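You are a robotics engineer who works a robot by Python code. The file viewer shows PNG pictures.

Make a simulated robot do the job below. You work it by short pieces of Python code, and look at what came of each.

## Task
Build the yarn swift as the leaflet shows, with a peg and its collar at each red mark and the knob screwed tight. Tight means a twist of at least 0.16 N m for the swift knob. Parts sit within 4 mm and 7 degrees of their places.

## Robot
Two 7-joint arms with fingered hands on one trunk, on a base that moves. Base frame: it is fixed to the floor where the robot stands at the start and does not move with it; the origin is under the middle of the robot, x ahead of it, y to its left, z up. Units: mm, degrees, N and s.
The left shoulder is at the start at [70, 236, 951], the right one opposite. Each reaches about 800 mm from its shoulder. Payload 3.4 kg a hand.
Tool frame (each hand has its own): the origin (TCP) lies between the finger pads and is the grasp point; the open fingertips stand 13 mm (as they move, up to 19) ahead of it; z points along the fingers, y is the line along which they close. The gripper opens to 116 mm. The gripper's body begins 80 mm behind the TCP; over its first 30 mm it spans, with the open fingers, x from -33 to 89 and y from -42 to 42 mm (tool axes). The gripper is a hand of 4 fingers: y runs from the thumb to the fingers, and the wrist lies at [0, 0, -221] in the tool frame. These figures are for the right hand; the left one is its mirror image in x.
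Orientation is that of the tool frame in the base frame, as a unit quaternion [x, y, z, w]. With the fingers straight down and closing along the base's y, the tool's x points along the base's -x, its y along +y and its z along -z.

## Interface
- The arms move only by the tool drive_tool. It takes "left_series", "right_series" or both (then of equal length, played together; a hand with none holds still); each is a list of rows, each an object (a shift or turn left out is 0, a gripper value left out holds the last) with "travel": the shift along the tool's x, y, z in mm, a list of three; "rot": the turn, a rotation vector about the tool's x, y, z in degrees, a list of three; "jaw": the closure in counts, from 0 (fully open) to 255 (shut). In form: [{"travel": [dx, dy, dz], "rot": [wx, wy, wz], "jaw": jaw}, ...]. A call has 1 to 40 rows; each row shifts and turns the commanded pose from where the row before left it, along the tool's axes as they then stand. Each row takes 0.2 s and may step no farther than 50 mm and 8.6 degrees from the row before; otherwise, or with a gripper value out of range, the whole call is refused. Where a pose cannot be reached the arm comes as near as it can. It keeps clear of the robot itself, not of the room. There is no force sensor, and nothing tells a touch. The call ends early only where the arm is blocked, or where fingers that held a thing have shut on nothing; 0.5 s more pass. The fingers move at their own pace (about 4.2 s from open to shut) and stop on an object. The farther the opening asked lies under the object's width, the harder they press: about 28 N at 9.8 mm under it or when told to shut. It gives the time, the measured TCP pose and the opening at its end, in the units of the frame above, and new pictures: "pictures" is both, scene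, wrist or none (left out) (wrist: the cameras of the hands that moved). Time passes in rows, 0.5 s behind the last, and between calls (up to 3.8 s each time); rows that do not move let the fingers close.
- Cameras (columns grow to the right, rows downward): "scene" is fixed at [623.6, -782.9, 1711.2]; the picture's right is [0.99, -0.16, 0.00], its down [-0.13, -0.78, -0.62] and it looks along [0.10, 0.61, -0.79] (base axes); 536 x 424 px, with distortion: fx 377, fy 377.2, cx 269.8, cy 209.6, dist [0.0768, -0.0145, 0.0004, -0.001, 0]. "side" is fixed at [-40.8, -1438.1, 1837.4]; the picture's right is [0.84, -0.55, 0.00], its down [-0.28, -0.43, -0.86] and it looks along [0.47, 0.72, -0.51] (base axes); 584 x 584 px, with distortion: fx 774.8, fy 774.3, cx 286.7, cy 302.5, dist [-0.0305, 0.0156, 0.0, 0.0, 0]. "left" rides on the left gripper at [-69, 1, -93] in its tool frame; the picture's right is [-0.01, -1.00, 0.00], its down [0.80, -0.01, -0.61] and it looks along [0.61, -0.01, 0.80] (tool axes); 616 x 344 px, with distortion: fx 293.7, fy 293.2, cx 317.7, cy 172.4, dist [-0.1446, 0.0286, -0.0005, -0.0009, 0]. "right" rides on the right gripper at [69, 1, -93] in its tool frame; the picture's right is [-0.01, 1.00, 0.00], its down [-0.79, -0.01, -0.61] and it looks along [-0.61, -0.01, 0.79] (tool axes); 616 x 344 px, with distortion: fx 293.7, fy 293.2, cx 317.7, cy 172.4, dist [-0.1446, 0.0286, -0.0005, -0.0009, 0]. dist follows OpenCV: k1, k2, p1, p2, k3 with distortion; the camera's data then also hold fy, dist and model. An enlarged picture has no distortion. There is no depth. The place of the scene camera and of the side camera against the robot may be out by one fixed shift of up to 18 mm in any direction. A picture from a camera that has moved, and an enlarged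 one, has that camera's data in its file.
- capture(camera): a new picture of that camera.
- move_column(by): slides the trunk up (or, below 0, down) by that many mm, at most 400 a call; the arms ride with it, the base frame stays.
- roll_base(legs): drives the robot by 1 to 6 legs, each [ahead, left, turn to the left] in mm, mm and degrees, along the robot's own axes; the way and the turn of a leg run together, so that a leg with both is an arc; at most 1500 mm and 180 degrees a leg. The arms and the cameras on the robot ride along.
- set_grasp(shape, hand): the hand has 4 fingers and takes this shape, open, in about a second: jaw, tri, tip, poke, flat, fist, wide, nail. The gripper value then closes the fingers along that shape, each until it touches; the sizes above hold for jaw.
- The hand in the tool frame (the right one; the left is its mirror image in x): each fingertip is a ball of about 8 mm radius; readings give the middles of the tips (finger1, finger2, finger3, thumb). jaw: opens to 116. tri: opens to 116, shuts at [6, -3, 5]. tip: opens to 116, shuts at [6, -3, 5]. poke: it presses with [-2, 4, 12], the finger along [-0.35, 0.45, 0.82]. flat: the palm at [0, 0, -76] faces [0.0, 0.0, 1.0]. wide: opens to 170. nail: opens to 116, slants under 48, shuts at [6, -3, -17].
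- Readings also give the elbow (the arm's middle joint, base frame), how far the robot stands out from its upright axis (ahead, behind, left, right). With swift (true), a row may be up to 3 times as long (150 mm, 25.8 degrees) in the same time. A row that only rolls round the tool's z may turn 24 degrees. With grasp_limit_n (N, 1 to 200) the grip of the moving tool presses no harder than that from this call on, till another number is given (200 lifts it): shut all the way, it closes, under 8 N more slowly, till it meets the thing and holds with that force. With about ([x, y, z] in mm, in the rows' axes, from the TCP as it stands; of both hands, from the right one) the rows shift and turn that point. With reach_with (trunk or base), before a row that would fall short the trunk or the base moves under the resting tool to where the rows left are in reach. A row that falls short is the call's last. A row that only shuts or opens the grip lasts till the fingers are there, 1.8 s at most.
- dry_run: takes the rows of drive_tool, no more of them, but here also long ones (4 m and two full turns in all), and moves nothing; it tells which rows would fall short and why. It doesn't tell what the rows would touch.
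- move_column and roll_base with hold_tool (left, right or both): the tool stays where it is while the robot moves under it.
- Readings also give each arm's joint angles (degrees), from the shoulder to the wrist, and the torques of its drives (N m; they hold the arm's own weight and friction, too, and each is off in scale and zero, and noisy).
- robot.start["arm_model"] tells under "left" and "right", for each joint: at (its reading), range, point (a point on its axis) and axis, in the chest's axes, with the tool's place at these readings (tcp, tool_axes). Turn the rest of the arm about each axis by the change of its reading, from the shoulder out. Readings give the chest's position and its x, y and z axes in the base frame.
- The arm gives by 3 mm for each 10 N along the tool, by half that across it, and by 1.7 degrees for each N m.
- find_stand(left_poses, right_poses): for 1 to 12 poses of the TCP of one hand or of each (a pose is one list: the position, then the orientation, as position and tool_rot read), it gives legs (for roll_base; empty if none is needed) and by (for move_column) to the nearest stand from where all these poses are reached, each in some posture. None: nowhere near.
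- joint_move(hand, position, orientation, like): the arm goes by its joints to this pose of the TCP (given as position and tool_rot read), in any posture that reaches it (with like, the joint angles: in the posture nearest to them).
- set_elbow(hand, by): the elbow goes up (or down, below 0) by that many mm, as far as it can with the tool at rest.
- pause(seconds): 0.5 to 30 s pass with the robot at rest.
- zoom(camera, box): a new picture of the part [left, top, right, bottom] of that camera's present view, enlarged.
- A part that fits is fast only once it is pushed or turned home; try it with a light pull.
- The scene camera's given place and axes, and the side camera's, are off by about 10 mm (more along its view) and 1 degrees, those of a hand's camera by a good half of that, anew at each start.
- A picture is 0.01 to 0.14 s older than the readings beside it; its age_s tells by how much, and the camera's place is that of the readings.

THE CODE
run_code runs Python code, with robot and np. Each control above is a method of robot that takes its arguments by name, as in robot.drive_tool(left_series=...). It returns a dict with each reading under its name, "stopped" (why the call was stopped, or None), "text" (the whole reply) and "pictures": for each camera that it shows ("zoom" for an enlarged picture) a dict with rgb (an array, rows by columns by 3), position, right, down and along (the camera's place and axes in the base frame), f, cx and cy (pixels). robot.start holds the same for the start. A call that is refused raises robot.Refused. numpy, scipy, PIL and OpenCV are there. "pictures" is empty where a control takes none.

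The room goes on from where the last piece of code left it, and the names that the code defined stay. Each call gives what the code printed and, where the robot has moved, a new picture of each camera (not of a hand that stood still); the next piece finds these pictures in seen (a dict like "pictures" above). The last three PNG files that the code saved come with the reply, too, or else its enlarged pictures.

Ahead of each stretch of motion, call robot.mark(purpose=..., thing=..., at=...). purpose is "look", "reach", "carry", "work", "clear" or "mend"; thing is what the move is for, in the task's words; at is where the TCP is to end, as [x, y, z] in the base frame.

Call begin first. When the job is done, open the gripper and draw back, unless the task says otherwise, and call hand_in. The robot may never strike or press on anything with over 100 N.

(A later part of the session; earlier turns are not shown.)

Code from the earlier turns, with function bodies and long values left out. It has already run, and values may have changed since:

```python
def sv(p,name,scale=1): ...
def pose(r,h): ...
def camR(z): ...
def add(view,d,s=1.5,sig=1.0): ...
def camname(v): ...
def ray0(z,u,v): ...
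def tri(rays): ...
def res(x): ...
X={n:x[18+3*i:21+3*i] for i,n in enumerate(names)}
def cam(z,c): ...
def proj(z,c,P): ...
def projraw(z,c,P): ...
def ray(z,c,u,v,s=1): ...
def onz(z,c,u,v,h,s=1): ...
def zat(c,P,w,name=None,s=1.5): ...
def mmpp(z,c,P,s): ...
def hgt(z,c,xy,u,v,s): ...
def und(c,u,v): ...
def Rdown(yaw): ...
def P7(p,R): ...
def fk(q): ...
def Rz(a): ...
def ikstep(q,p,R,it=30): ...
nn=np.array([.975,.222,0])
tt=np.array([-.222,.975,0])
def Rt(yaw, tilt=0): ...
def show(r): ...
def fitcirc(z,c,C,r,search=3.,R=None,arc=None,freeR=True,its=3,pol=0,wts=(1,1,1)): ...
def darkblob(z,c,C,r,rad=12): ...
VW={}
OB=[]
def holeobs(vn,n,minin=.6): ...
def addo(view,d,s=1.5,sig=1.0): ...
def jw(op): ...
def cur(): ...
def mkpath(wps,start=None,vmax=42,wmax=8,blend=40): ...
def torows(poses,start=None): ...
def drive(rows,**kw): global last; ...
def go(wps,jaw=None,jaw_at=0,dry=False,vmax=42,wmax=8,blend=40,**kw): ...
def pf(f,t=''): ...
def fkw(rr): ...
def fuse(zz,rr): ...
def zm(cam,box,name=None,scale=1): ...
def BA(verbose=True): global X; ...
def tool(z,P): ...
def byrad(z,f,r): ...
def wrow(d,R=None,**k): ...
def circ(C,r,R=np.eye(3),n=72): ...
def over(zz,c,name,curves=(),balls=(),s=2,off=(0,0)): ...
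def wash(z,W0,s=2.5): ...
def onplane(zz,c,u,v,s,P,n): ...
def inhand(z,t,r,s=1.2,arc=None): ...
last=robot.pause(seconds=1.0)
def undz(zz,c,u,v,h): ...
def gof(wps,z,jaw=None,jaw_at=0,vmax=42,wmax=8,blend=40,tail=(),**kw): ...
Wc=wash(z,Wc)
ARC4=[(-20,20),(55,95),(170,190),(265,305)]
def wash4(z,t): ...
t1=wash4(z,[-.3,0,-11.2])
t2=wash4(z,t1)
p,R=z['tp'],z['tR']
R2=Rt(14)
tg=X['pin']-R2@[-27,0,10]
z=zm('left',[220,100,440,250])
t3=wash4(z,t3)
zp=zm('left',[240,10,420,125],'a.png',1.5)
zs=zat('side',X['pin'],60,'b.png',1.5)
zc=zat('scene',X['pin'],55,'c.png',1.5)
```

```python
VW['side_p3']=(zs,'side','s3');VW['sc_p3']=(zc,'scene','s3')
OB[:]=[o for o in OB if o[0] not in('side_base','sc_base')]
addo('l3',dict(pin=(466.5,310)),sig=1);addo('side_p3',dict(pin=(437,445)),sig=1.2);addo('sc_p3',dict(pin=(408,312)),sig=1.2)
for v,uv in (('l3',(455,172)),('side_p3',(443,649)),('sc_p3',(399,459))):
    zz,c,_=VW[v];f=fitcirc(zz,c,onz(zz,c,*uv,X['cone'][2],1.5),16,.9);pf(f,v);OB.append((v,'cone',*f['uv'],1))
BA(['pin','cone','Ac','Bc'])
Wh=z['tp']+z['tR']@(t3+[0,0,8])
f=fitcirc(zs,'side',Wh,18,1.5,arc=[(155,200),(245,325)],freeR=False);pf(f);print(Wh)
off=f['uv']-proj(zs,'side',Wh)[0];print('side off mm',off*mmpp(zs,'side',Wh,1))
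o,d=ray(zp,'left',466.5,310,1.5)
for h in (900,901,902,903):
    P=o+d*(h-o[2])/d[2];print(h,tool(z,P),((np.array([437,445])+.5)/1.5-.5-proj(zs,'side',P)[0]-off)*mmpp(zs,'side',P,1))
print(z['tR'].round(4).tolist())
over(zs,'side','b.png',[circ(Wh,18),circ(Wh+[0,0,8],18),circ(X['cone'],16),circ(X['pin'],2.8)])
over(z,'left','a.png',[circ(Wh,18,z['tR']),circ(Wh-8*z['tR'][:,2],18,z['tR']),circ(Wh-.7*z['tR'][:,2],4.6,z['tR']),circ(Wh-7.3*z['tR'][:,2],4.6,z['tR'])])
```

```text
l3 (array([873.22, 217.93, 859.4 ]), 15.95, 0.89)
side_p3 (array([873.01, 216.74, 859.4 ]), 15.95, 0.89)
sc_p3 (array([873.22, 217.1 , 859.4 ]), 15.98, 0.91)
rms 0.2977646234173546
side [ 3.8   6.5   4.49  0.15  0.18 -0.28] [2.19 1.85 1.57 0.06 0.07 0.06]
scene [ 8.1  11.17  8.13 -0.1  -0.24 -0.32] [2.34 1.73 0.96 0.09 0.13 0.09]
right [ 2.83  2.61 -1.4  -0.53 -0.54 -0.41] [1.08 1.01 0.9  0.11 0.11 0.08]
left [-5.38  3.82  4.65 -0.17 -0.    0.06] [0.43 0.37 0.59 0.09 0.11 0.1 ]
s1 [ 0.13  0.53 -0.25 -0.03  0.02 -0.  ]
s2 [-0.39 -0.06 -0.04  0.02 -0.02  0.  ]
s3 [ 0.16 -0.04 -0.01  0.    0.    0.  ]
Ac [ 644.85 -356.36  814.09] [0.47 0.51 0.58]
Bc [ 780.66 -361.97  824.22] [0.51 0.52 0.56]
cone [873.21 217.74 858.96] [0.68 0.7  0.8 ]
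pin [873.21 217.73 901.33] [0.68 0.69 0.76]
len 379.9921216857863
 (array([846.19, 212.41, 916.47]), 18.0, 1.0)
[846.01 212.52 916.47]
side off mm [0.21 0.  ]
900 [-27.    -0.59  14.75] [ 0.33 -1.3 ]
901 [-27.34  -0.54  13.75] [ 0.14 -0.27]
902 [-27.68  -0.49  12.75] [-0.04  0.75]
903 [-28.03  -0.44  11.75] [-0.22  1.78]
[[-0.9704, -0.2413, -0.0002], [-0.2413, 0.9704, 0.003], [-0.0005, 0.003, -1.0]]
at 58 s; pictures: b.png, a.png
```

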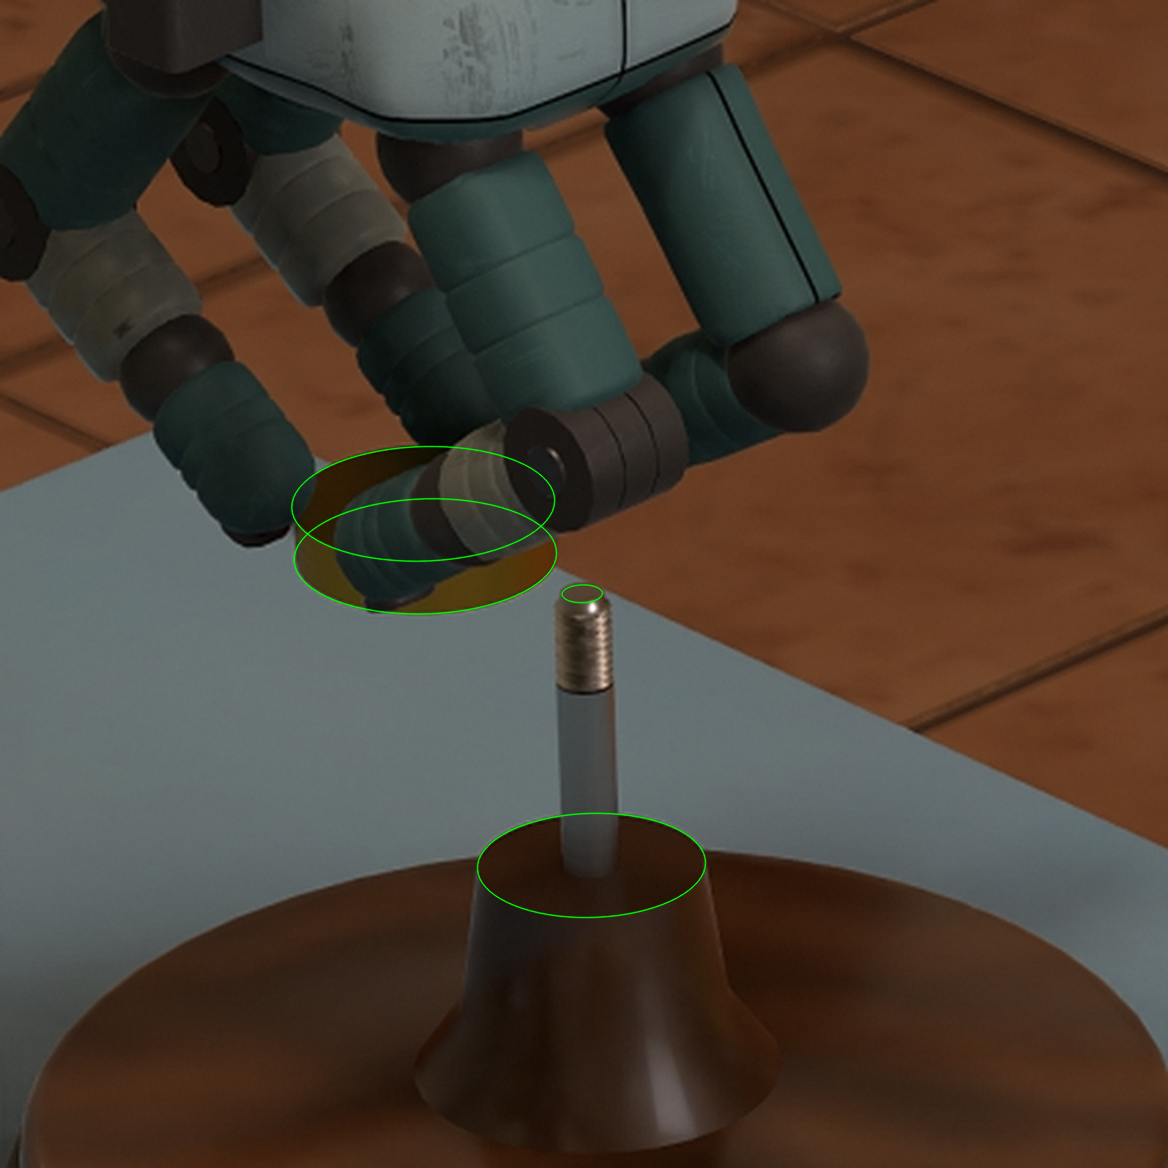

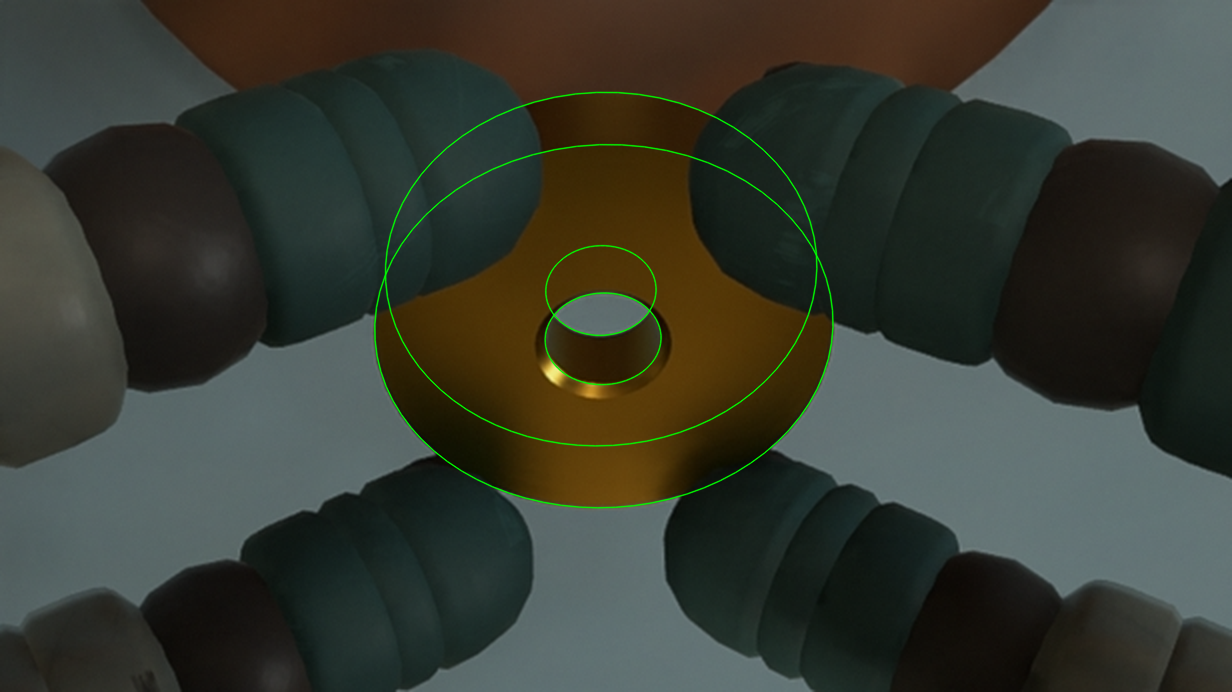

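```python
p,R=z['tp'],z['tR']
gof([(p+R@[-24,-1.2,4],R),(p+R@[-27.6,-1.4,12.2],R)],z,vmax=12,blend=10)
z=zm('left',[200,40,460,250],'a.png',1.5);t3=wash4(z,t3)
f=fitcirc(z,'left',X['cone'],16,1.2,arc=[(-40,65)],freeR=False);pf(f);print('cone in tool',tool(z,f['C']))
zs=zat('side',X['pin'],60,'b.png',1.5)
Wh=z['tp']+z['tR']@(t3+[0,0,8])
f=fitcirc(zs,'side',Wh,18,1.5,arc=[(155,200),(245,325)],freeR=False);pf(f);print(Wh,X['pin'])
```

```text
stop None t 59.2 p [875.8 217.4 903.4] yaw 13.89 z [-0.0027, 0.0057, -1.0] open 8.1 
  q [104.4, 122.7, -99.3, 84.5, -98.3, 92.1, -61.4] tau [-1.53, -2.12, 5.36, -0.28, -0.28, 0.08, 0.05]
   ["left joints allow a turn about the tool's z of: [110.0, -230.0]"]
5 [[-18.3, 12.8, -16.0], [18.6, 13.8, -17.2], [18.5, -13.0, -15.7], [-17.9, -12.1, -17.0]]
washer in tool [ 0.17  0.9  -9.62] 0.9795918367346939 world [873.89 218.4  912.93]
 (array([872.8 , 218.09, 858.96]), 16.0, 1.0)
cone in tool [ 1.29  0.61 44.36]
 (array([874.  , 217.5 , 904.93]), 18.0, 0.98)
[873.88 218.44 904.93] [873.21 217.73 901.33]
at 59 s; pictures: scene, left, side, a.png, b.png
```

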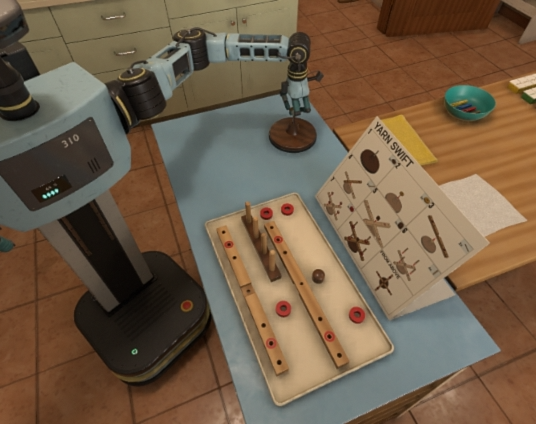

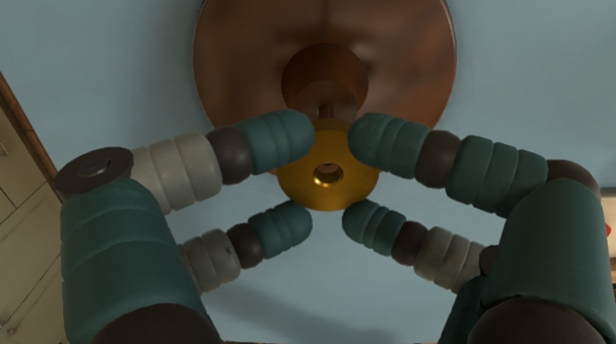

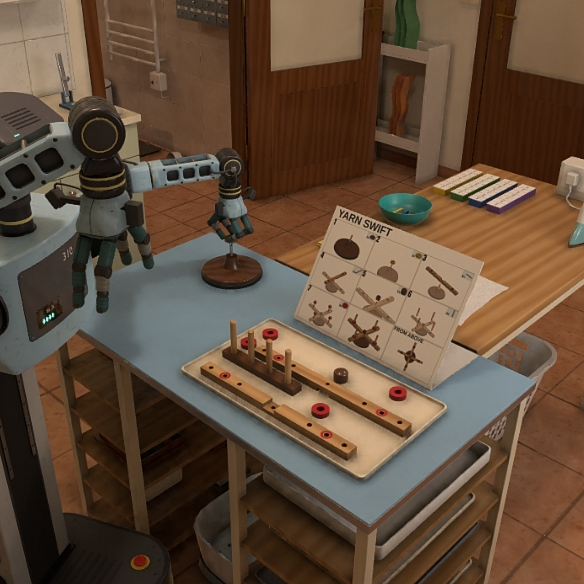

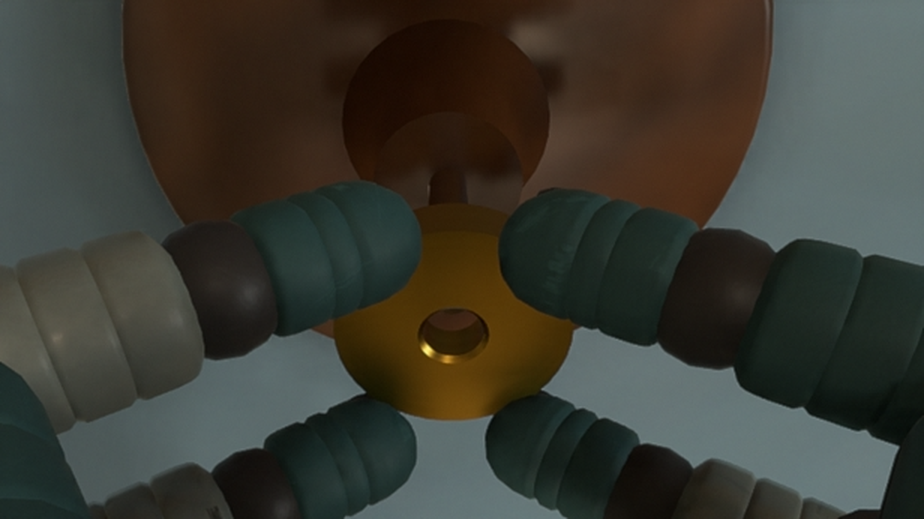

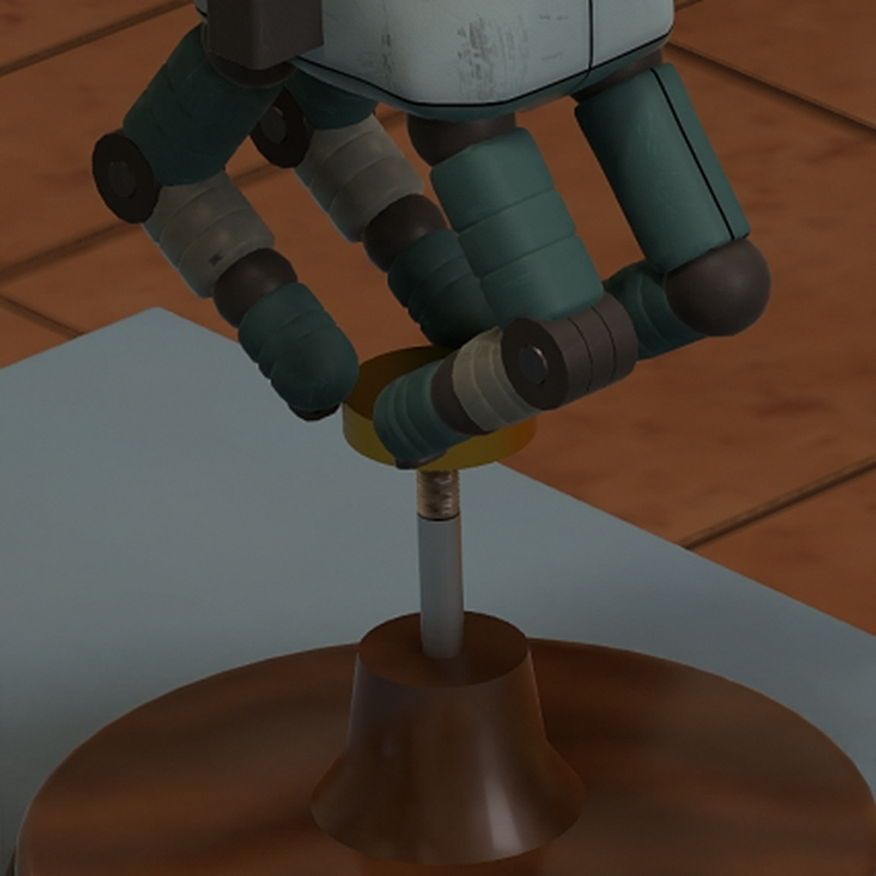

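```python
R=z['tR'];z0_=z['tp'][2]
drive([dict(travel=[.9,0,1.5])]+[wrow([0,0,-d],R) for d in (2.5,4,6)])
z=zm('left',[200,40,460,250],'a.png',1.5);t3=wash4(z,t3);print(z0_-z['tp'][2])
f=fitcirc(z,'left',X['cone'],16,1.2,arc=[(-30,55)],freeR=False);pf(f);print('cone in tool',tool(z,f['C']))
zs=zat('side',X['pin'],60,'b.png',1.5)
```

```text
stop None t 60.5 p [874.2 216.7 888.1] yaw 13.89 z [-0.0027, 0.0057, -1.0] open 8.1 
  q [104.3, 123.2, -101.7, 84.9, -98.1, 89.6, -61.1] tau [-2.2, -1.91, 4.65, -0.4, 0.13, 0.6, 0.0]
   ["left joints allow a turn about the tool's z of: [110.0, -230.0]"]
washer in tool [ 0.1   0.88 -9.69] 0.9795918367346939 world [872.51 217.76 897.96]
15.048851385509238
 (array([873.26, 217.96, 858.96]), 16.0, 0.97)
cone in tool [-0.69  0.73 29.31]
at 61 s; pictures: scene, left, side, a.png, b.png
```

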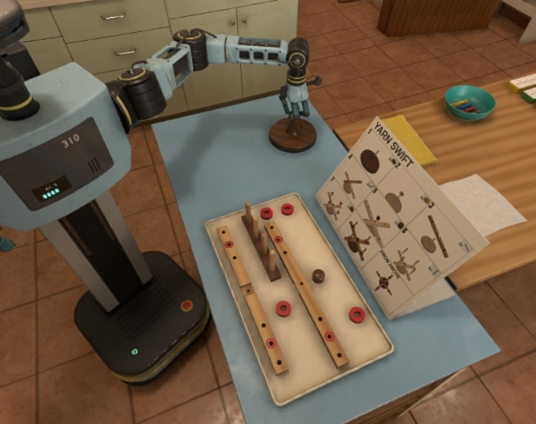

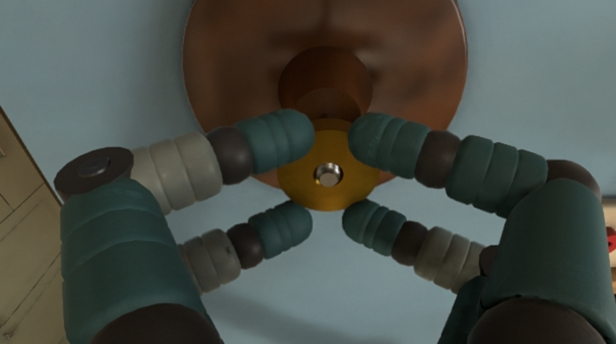

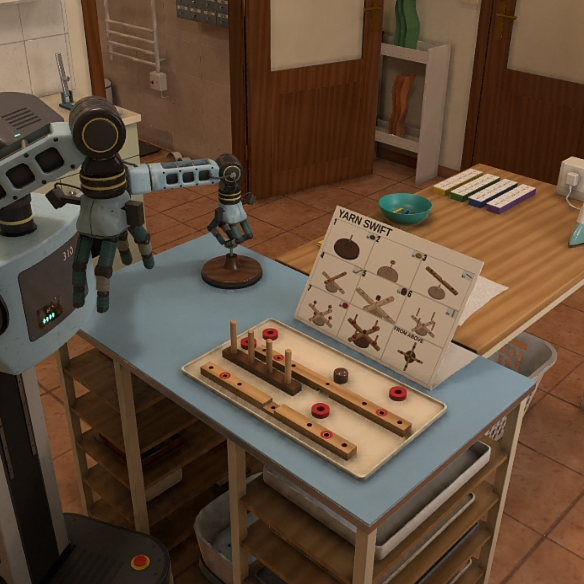

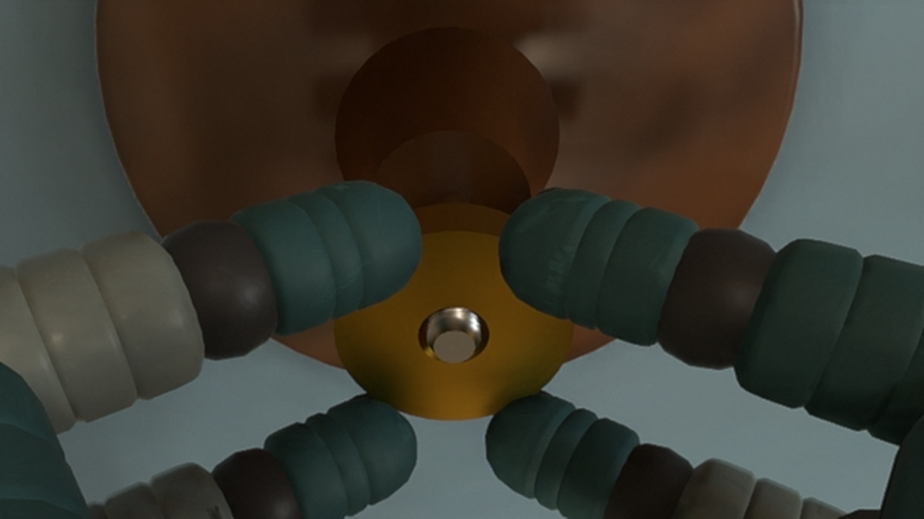

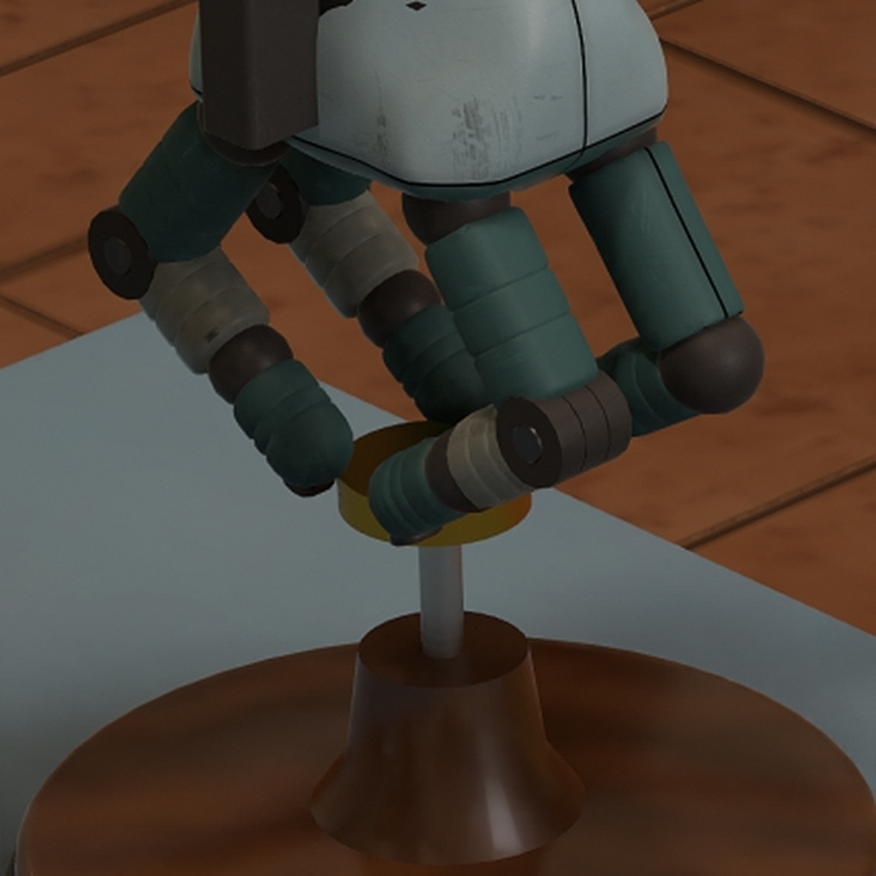

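```python
R=z['tR']
rows=[wrow([0,0,-d],R) for d in (6,10,9,4,1.7)];rows[0]['travel'][0]-=.8
drive(rows)
robot.mark(purpose='clear',thing='washer',at=[873.,217.,925.])
drive([dict(jaw=jw(36))]+[wrow([0,0,d],R) for d in (10,22,24,14)])
z=zm('left',[200,20,460,230],'a.png',1.5)
zs=zat('side',X['pin']-[0,0,20],60,'b.png',1.5)
f=fitcirc(zs,'side',X['cone']+[0,0,8],18,1.2);pf(f)
uA=(X['A1']-X['A6']);uA/=np.linalg.norm(uA);nA=np.array([uA[1],-uA[0],0]);print(np.degrees(np.arctan2(uA[1],uA[0])))
za=VW['l1_a'][0]
for uv in [(640,180),(652,182)]: print('rim',(onz(za,'left',*uv,812,1.5)-X['Ac'])@nA)
```

```text
stop None t 61.8 p [875.2 217.5 857.8] yaw 13.89 z [-0.0007, 0.006, -1.0] open 8.1 
  q [106.2, 122.8, -107.6, 83.0, -98.5, 85.1, -61.6] tau [-2.25, -2.26, 5.06, -0.48, -0.2, 0.29, 0.02]
   ["left joints allow a turn about the tool's z of: [110.0, -250.0]"]
stop None t 64.2 p [874.9 218.1 928.4] yaw 13.89 z [-0.0007, 0.006, -1.0] open 35.9 
  q [103.6, 122.3, -94.6, 84.8, -98.1, 96.2, -61.3] tau [-1.17, -2.37, 5.13, -0.29, -0.23, 0.16, -0.02]
   ["left joints allow a turn about the tool's z of: [110.0, -230.0]"]
 (array([873.31, 218.3 , 866.96]), 17.98, 0.9)
104.27187250746654
rim -33.86444453876662
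rim -38.80564925162467
at 64 s; pictures: scene, left, side, a.png, b.png
```

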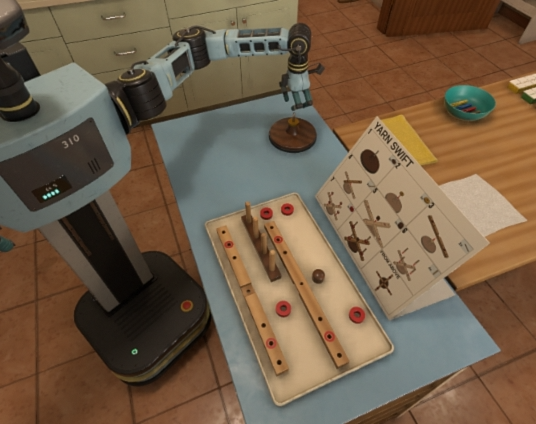

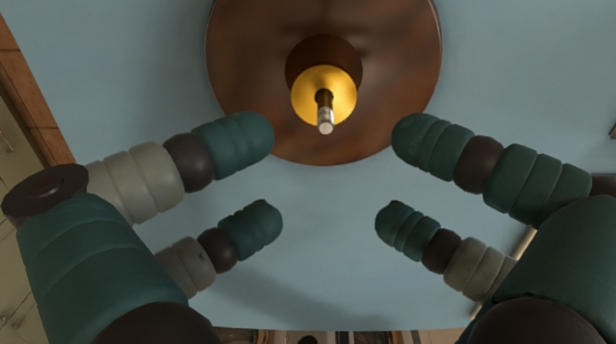

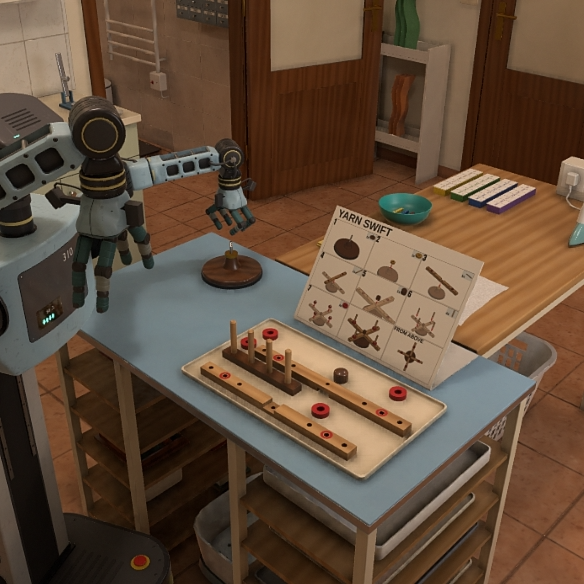

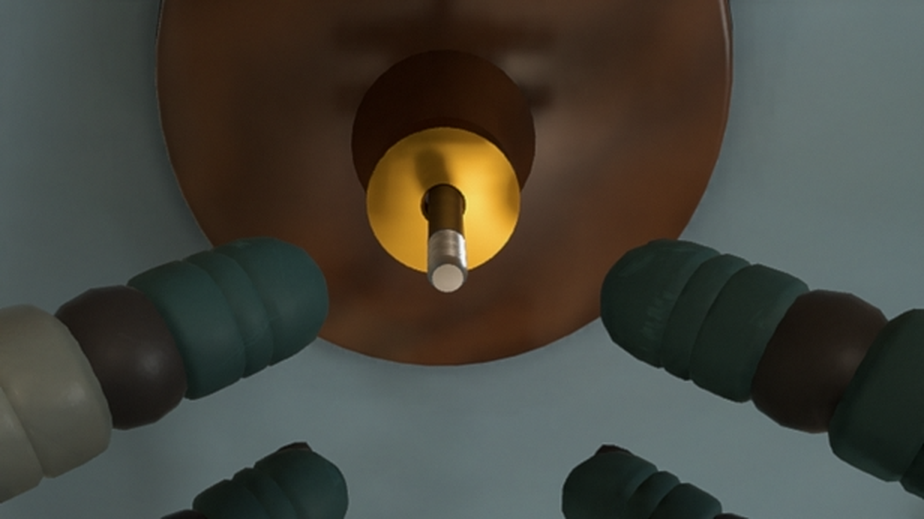

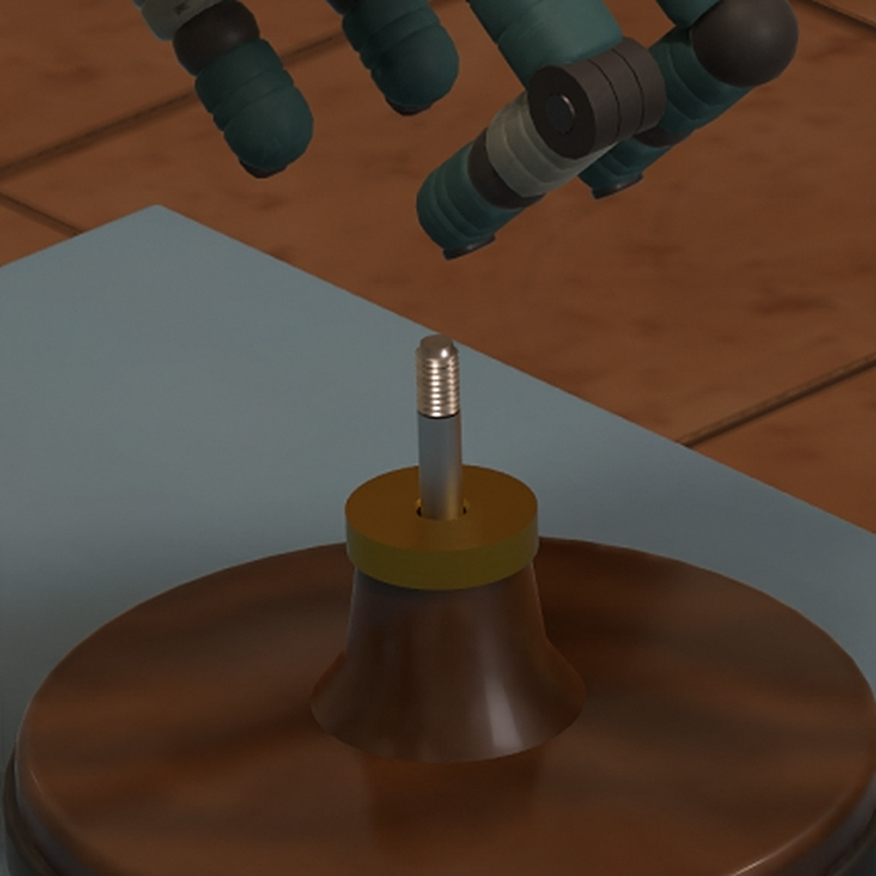

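```python
RA=Rt(104.27-180);tg=np.r_[X['Ac'][:2],848]
robot.mark(purpose='reach',thing='lower arm of the swift',at=[float(tg[0]),float(tg[1]),822.])
wps=[([830,110,962],Rt(0)),([640,-345,958],RA),(tg,RA)]
go(wps,dry=True,blend=50)
last=robot.set_grasp(shape='jaw',hand='left')
gof(wps,z,jaw=jw(37),blend=50,grasp_limit_n=20)
z=zm('left',[190,20,470,260],'a.png',1.5)
VW['l4']=(z,'left','s4');holeobs('l4','Ac')
z2=zm('left',[220,200,440,340],'b.png',1.5);VW['l4b']=(z2,'left','s4')
for n in ('A3','A2'): holeobs('l4b',n)
zc=zat('side',X['Ac']+[0,0,30],97,'c.png',1.5)
```

```text
20 every row is in reach
left fingertips at the last pose, as now bent (base frame): [[673.0, -370.0, 865.0], [664.0, -333.0, 865.0], [615.0, -346.0, 865.0], [625.0, -382.0, 865.0]]
stop None t 70.2 p [ 647.8 -356.1  848.1] yaw -75.62 z [0.0004, -0.0028, -1.0] open 37.0 
  q [85.9, 40.4, -98.9, 95.7, -94.5, 78.7, -57.2] tau [16.18, 0.31, 5.17, -0.73, -0.23, 0.11, -0.02]
   ["left joints allow a turn about the tool's z of: [110.0, -230.0]"]
20 [[-18.5, 25.8, 5.0], [19.0, 25.9, 4.1], [18.7, -25.9, 5.5], [-19.4, -27.3, 5.2]]
l4 Ac [ 0.49 -0.08] 4.66 0.81
l4b A3 [0.22 0.13] 5.6 1.0
l4b A2 [0.14 0.28] 5.54 1.0
at 70 s; pictures: scene, left, side, a.png, b.png, c.png
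```

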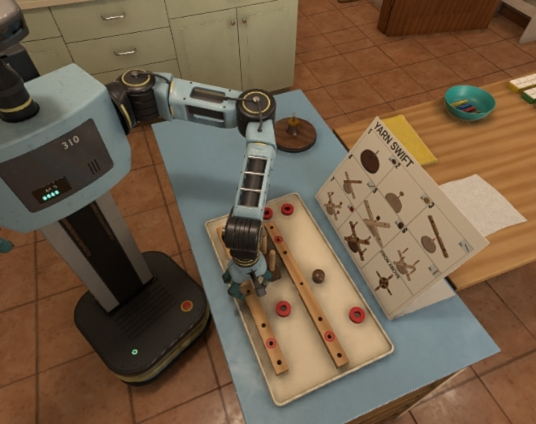

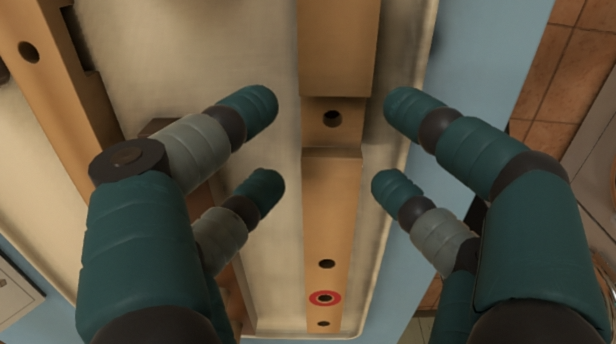

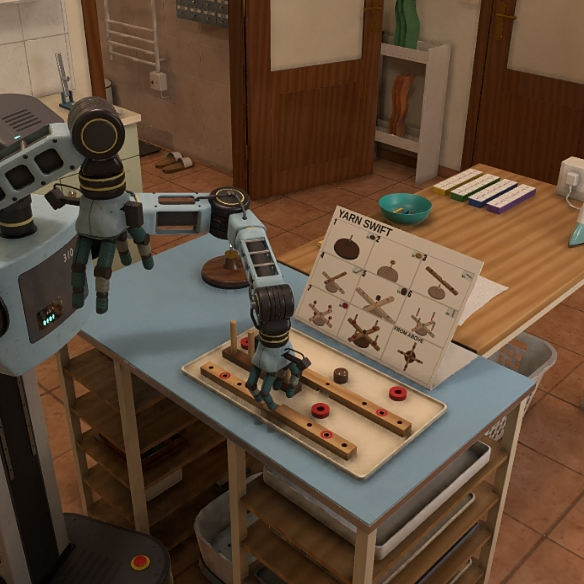

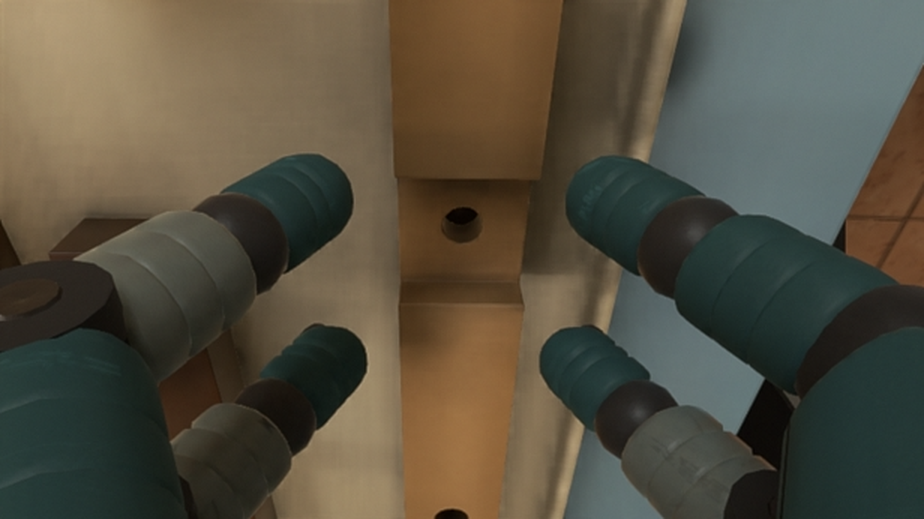

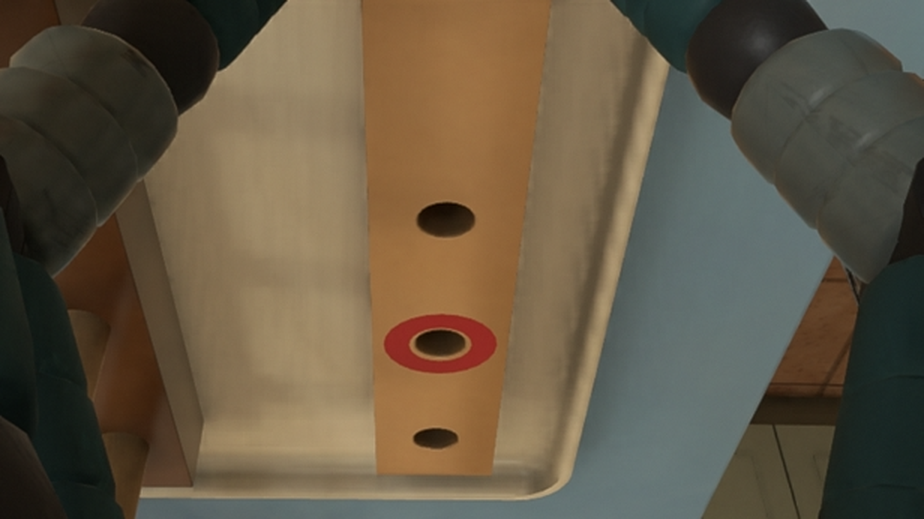

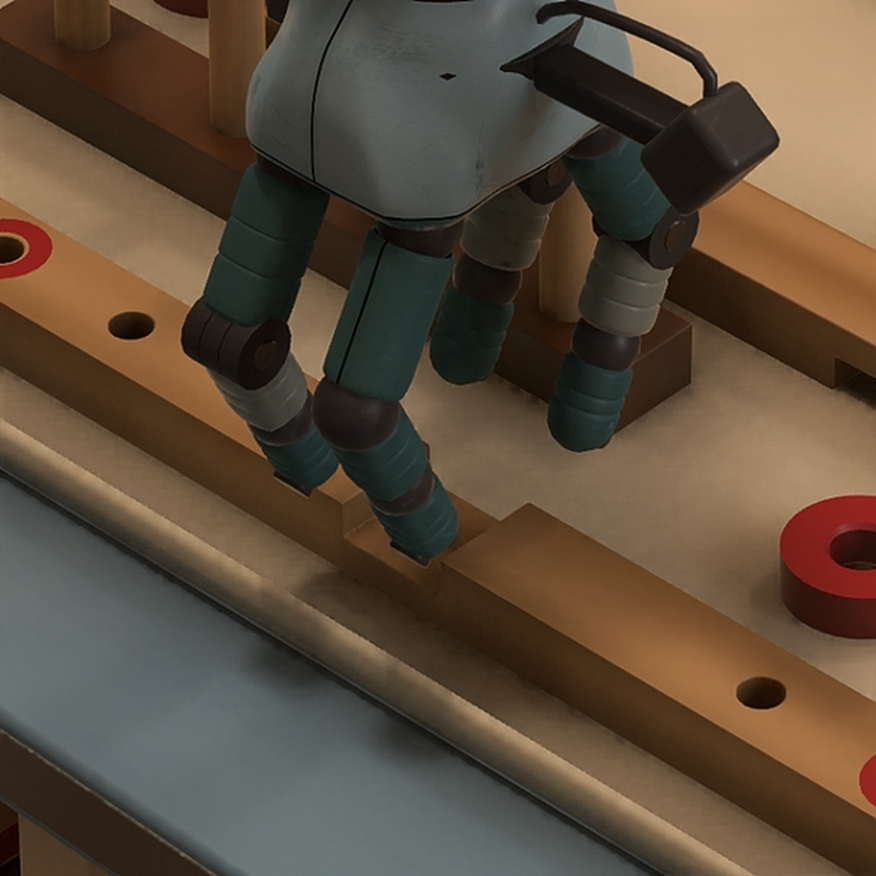

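```python
f=fitcirc(z,'left',X['Ac'],4.65,1,pol=1);t=tool(z,f['C']);print(t,z['tp'])
print('rim',tool(z,onz(z,'left',648,100,812,1.5)),tool(z,onz(z,'left',666,100,812,1.5)))
p,R=z['tp'],z['tR'];d=t-[0,-.3,7.5];print(d)
gof([(p+R@[d[0],d[1],10],R),(p+R@d,R)],z,vmax=12,blend=5,tail=[dict(jaw=255),dict()],grasp_limit_n=20)
z=zm('left',[190,60,470,260],'a.png',1.5)
f=fitcirc(z,'left',X['Ac'],4.65,1.5,pol=1);pf(f);print(tool(z,f['C']))
zc=zat('side',X['Ac']+[0,0,20],70,'c.png',1.5)
```

```text
[ 0.75 -2.24 34.16] [ 647.7  -356.56  848.25]
rim [-27.34 -40.23  36.31] [-27.36 -43.98  36.31]
[ 0.75 -1.94 26.66]
stop None t 73.0 p [ 643.1 -355.6  821.7] yaw -75.62 z [0.0, 0.0, -1.0] open 25.8 
  q [83.1, 39.3, -100.1, 94.3, -96.8, 75.9, -56.8] tau [17.3, -0.29, 5.69, -0.27, -0.25, 0.22, 0.06]
   ["left joints allow a turn about the tool's z of: [110.0, -230.0]"]
5 [[-17.8, 21.1, 3.7], [18.9, 21.3, 3.7], [18.9, -19.9, 3.5], [-19.0, -18.9, 4.0]]
 (array([ 644.61, -356.17,  814.09]), 4.64, 0.69)
[-0.16  1.1   6.76]
at 73 s; pictures: scene, left, side, a.png, c.png
```

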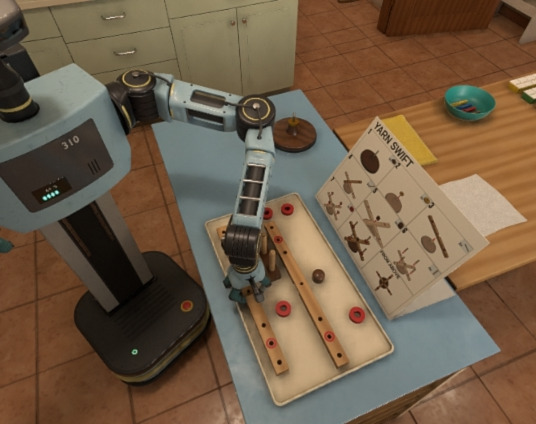

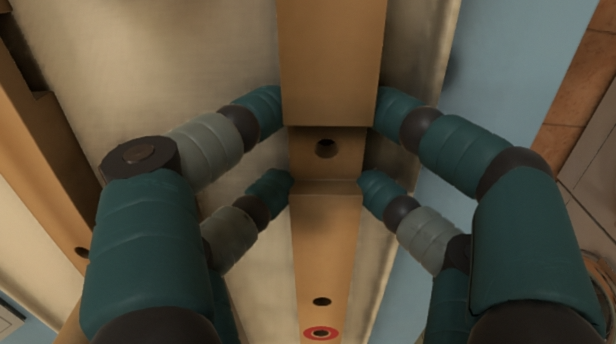

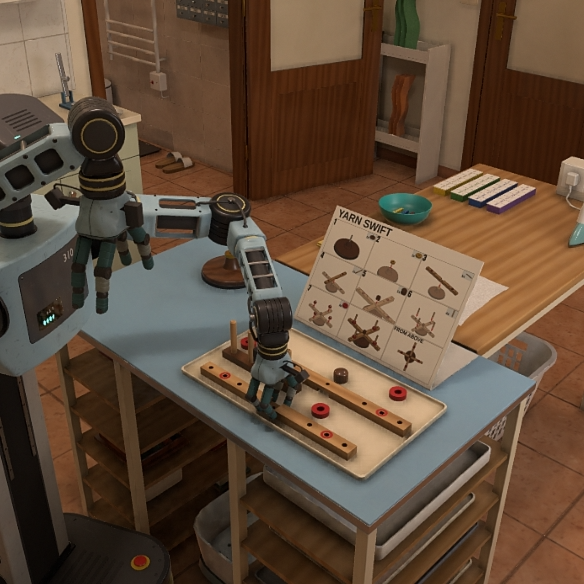

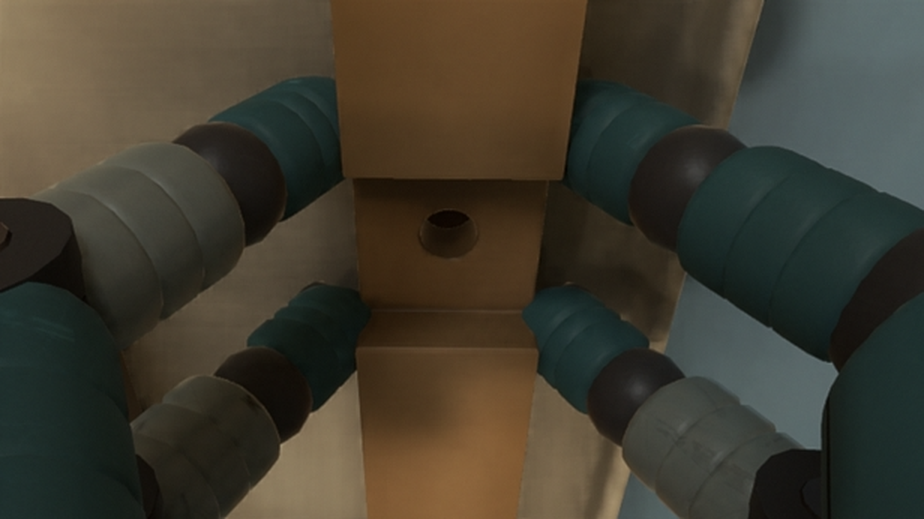

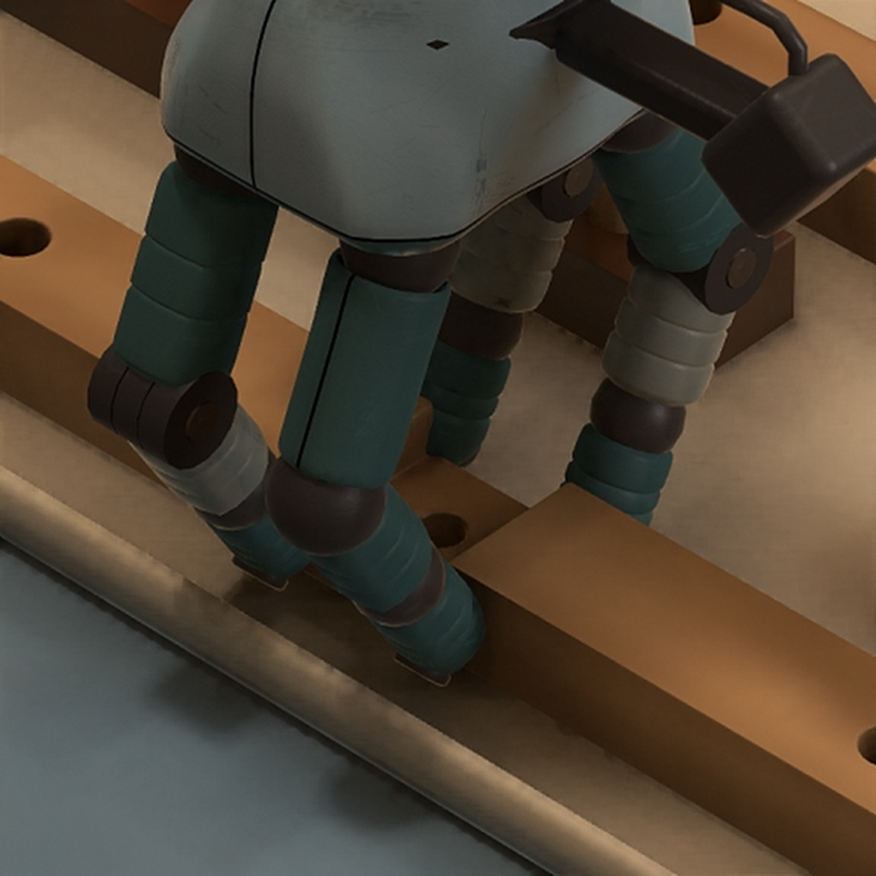

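```python
p,R=z['tp'],z['tR'];R2=Rt(-20);AT=np.array([-.16,1.0,6.8])
tg=X['pin']+[0,0,10+6]-R2@AT
robot.mark(purpose='carry',thing='lower arm of the swift',at=[float(tg[0]),float(tg[1]),884.])
wps=[(p+[0,0,128],R),(640*nn-110*tt+[0,0,952],Rt(-62)),(tg+[0,0,25],R2),(tg,R2)]
go(wps,dry=True,vmax=32,blend=40)
gof(wps,z,vmax=32,wmax=5,blend=40)
z=zm('left',[190,60,470,344],'a.png',1.5)
zs=zat('side',X['pin'],170,'b.png',1.5)
zc=zat('scene',X['pin'],150,'c.png',1.5)
```

```text
28 left hand would fall short: row 13, 14, 15, 16, 17 (row 13: joint 4 at its end (1 is at the shoulder); short by 11.0 mm and 0.0 degrees; another posture of the arm reaches the last pose; with reach_with the robot looks for a place from which the rows are in reach)
left fingertips at the last pose, as now bent (base frame): [[898.0, 229.0, 920.0], [862.0, 242.0, 920.0], [848.0, 204.0, 920.0], [884.0, 191.0, 920.0]]
stop None t 77.0 p [ 648.8 -103.5  952.3] yaw -66.74 z [-0.0056, 0.0061, -1.0] open 26.1 
  q [97.2, 98.8, -91.3, 143.9, -85.7, 94.5, -58.9] tau [4.64, -1.1, 4.37, -0.86, -0.18, 0.2, 0.06]
   ['left hand out of reach, approached as far as the arm can: row 13 (row 13: joint 4 at its end (1 is at the shoulder); short by 12.0 mm and 0.0 degrees)', "left joints allow a turn about the tool's z of: [110.0, -230.0]"]
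28 [[-17.8, 21.1, 3.7], [18.9, 21.3, 3.7], [18.9, -19.9, 3.5], [-19.0, -18.9, 4.0]]
at 77 s; pictures: scene, left, side, a.png, b.png, c.png
```

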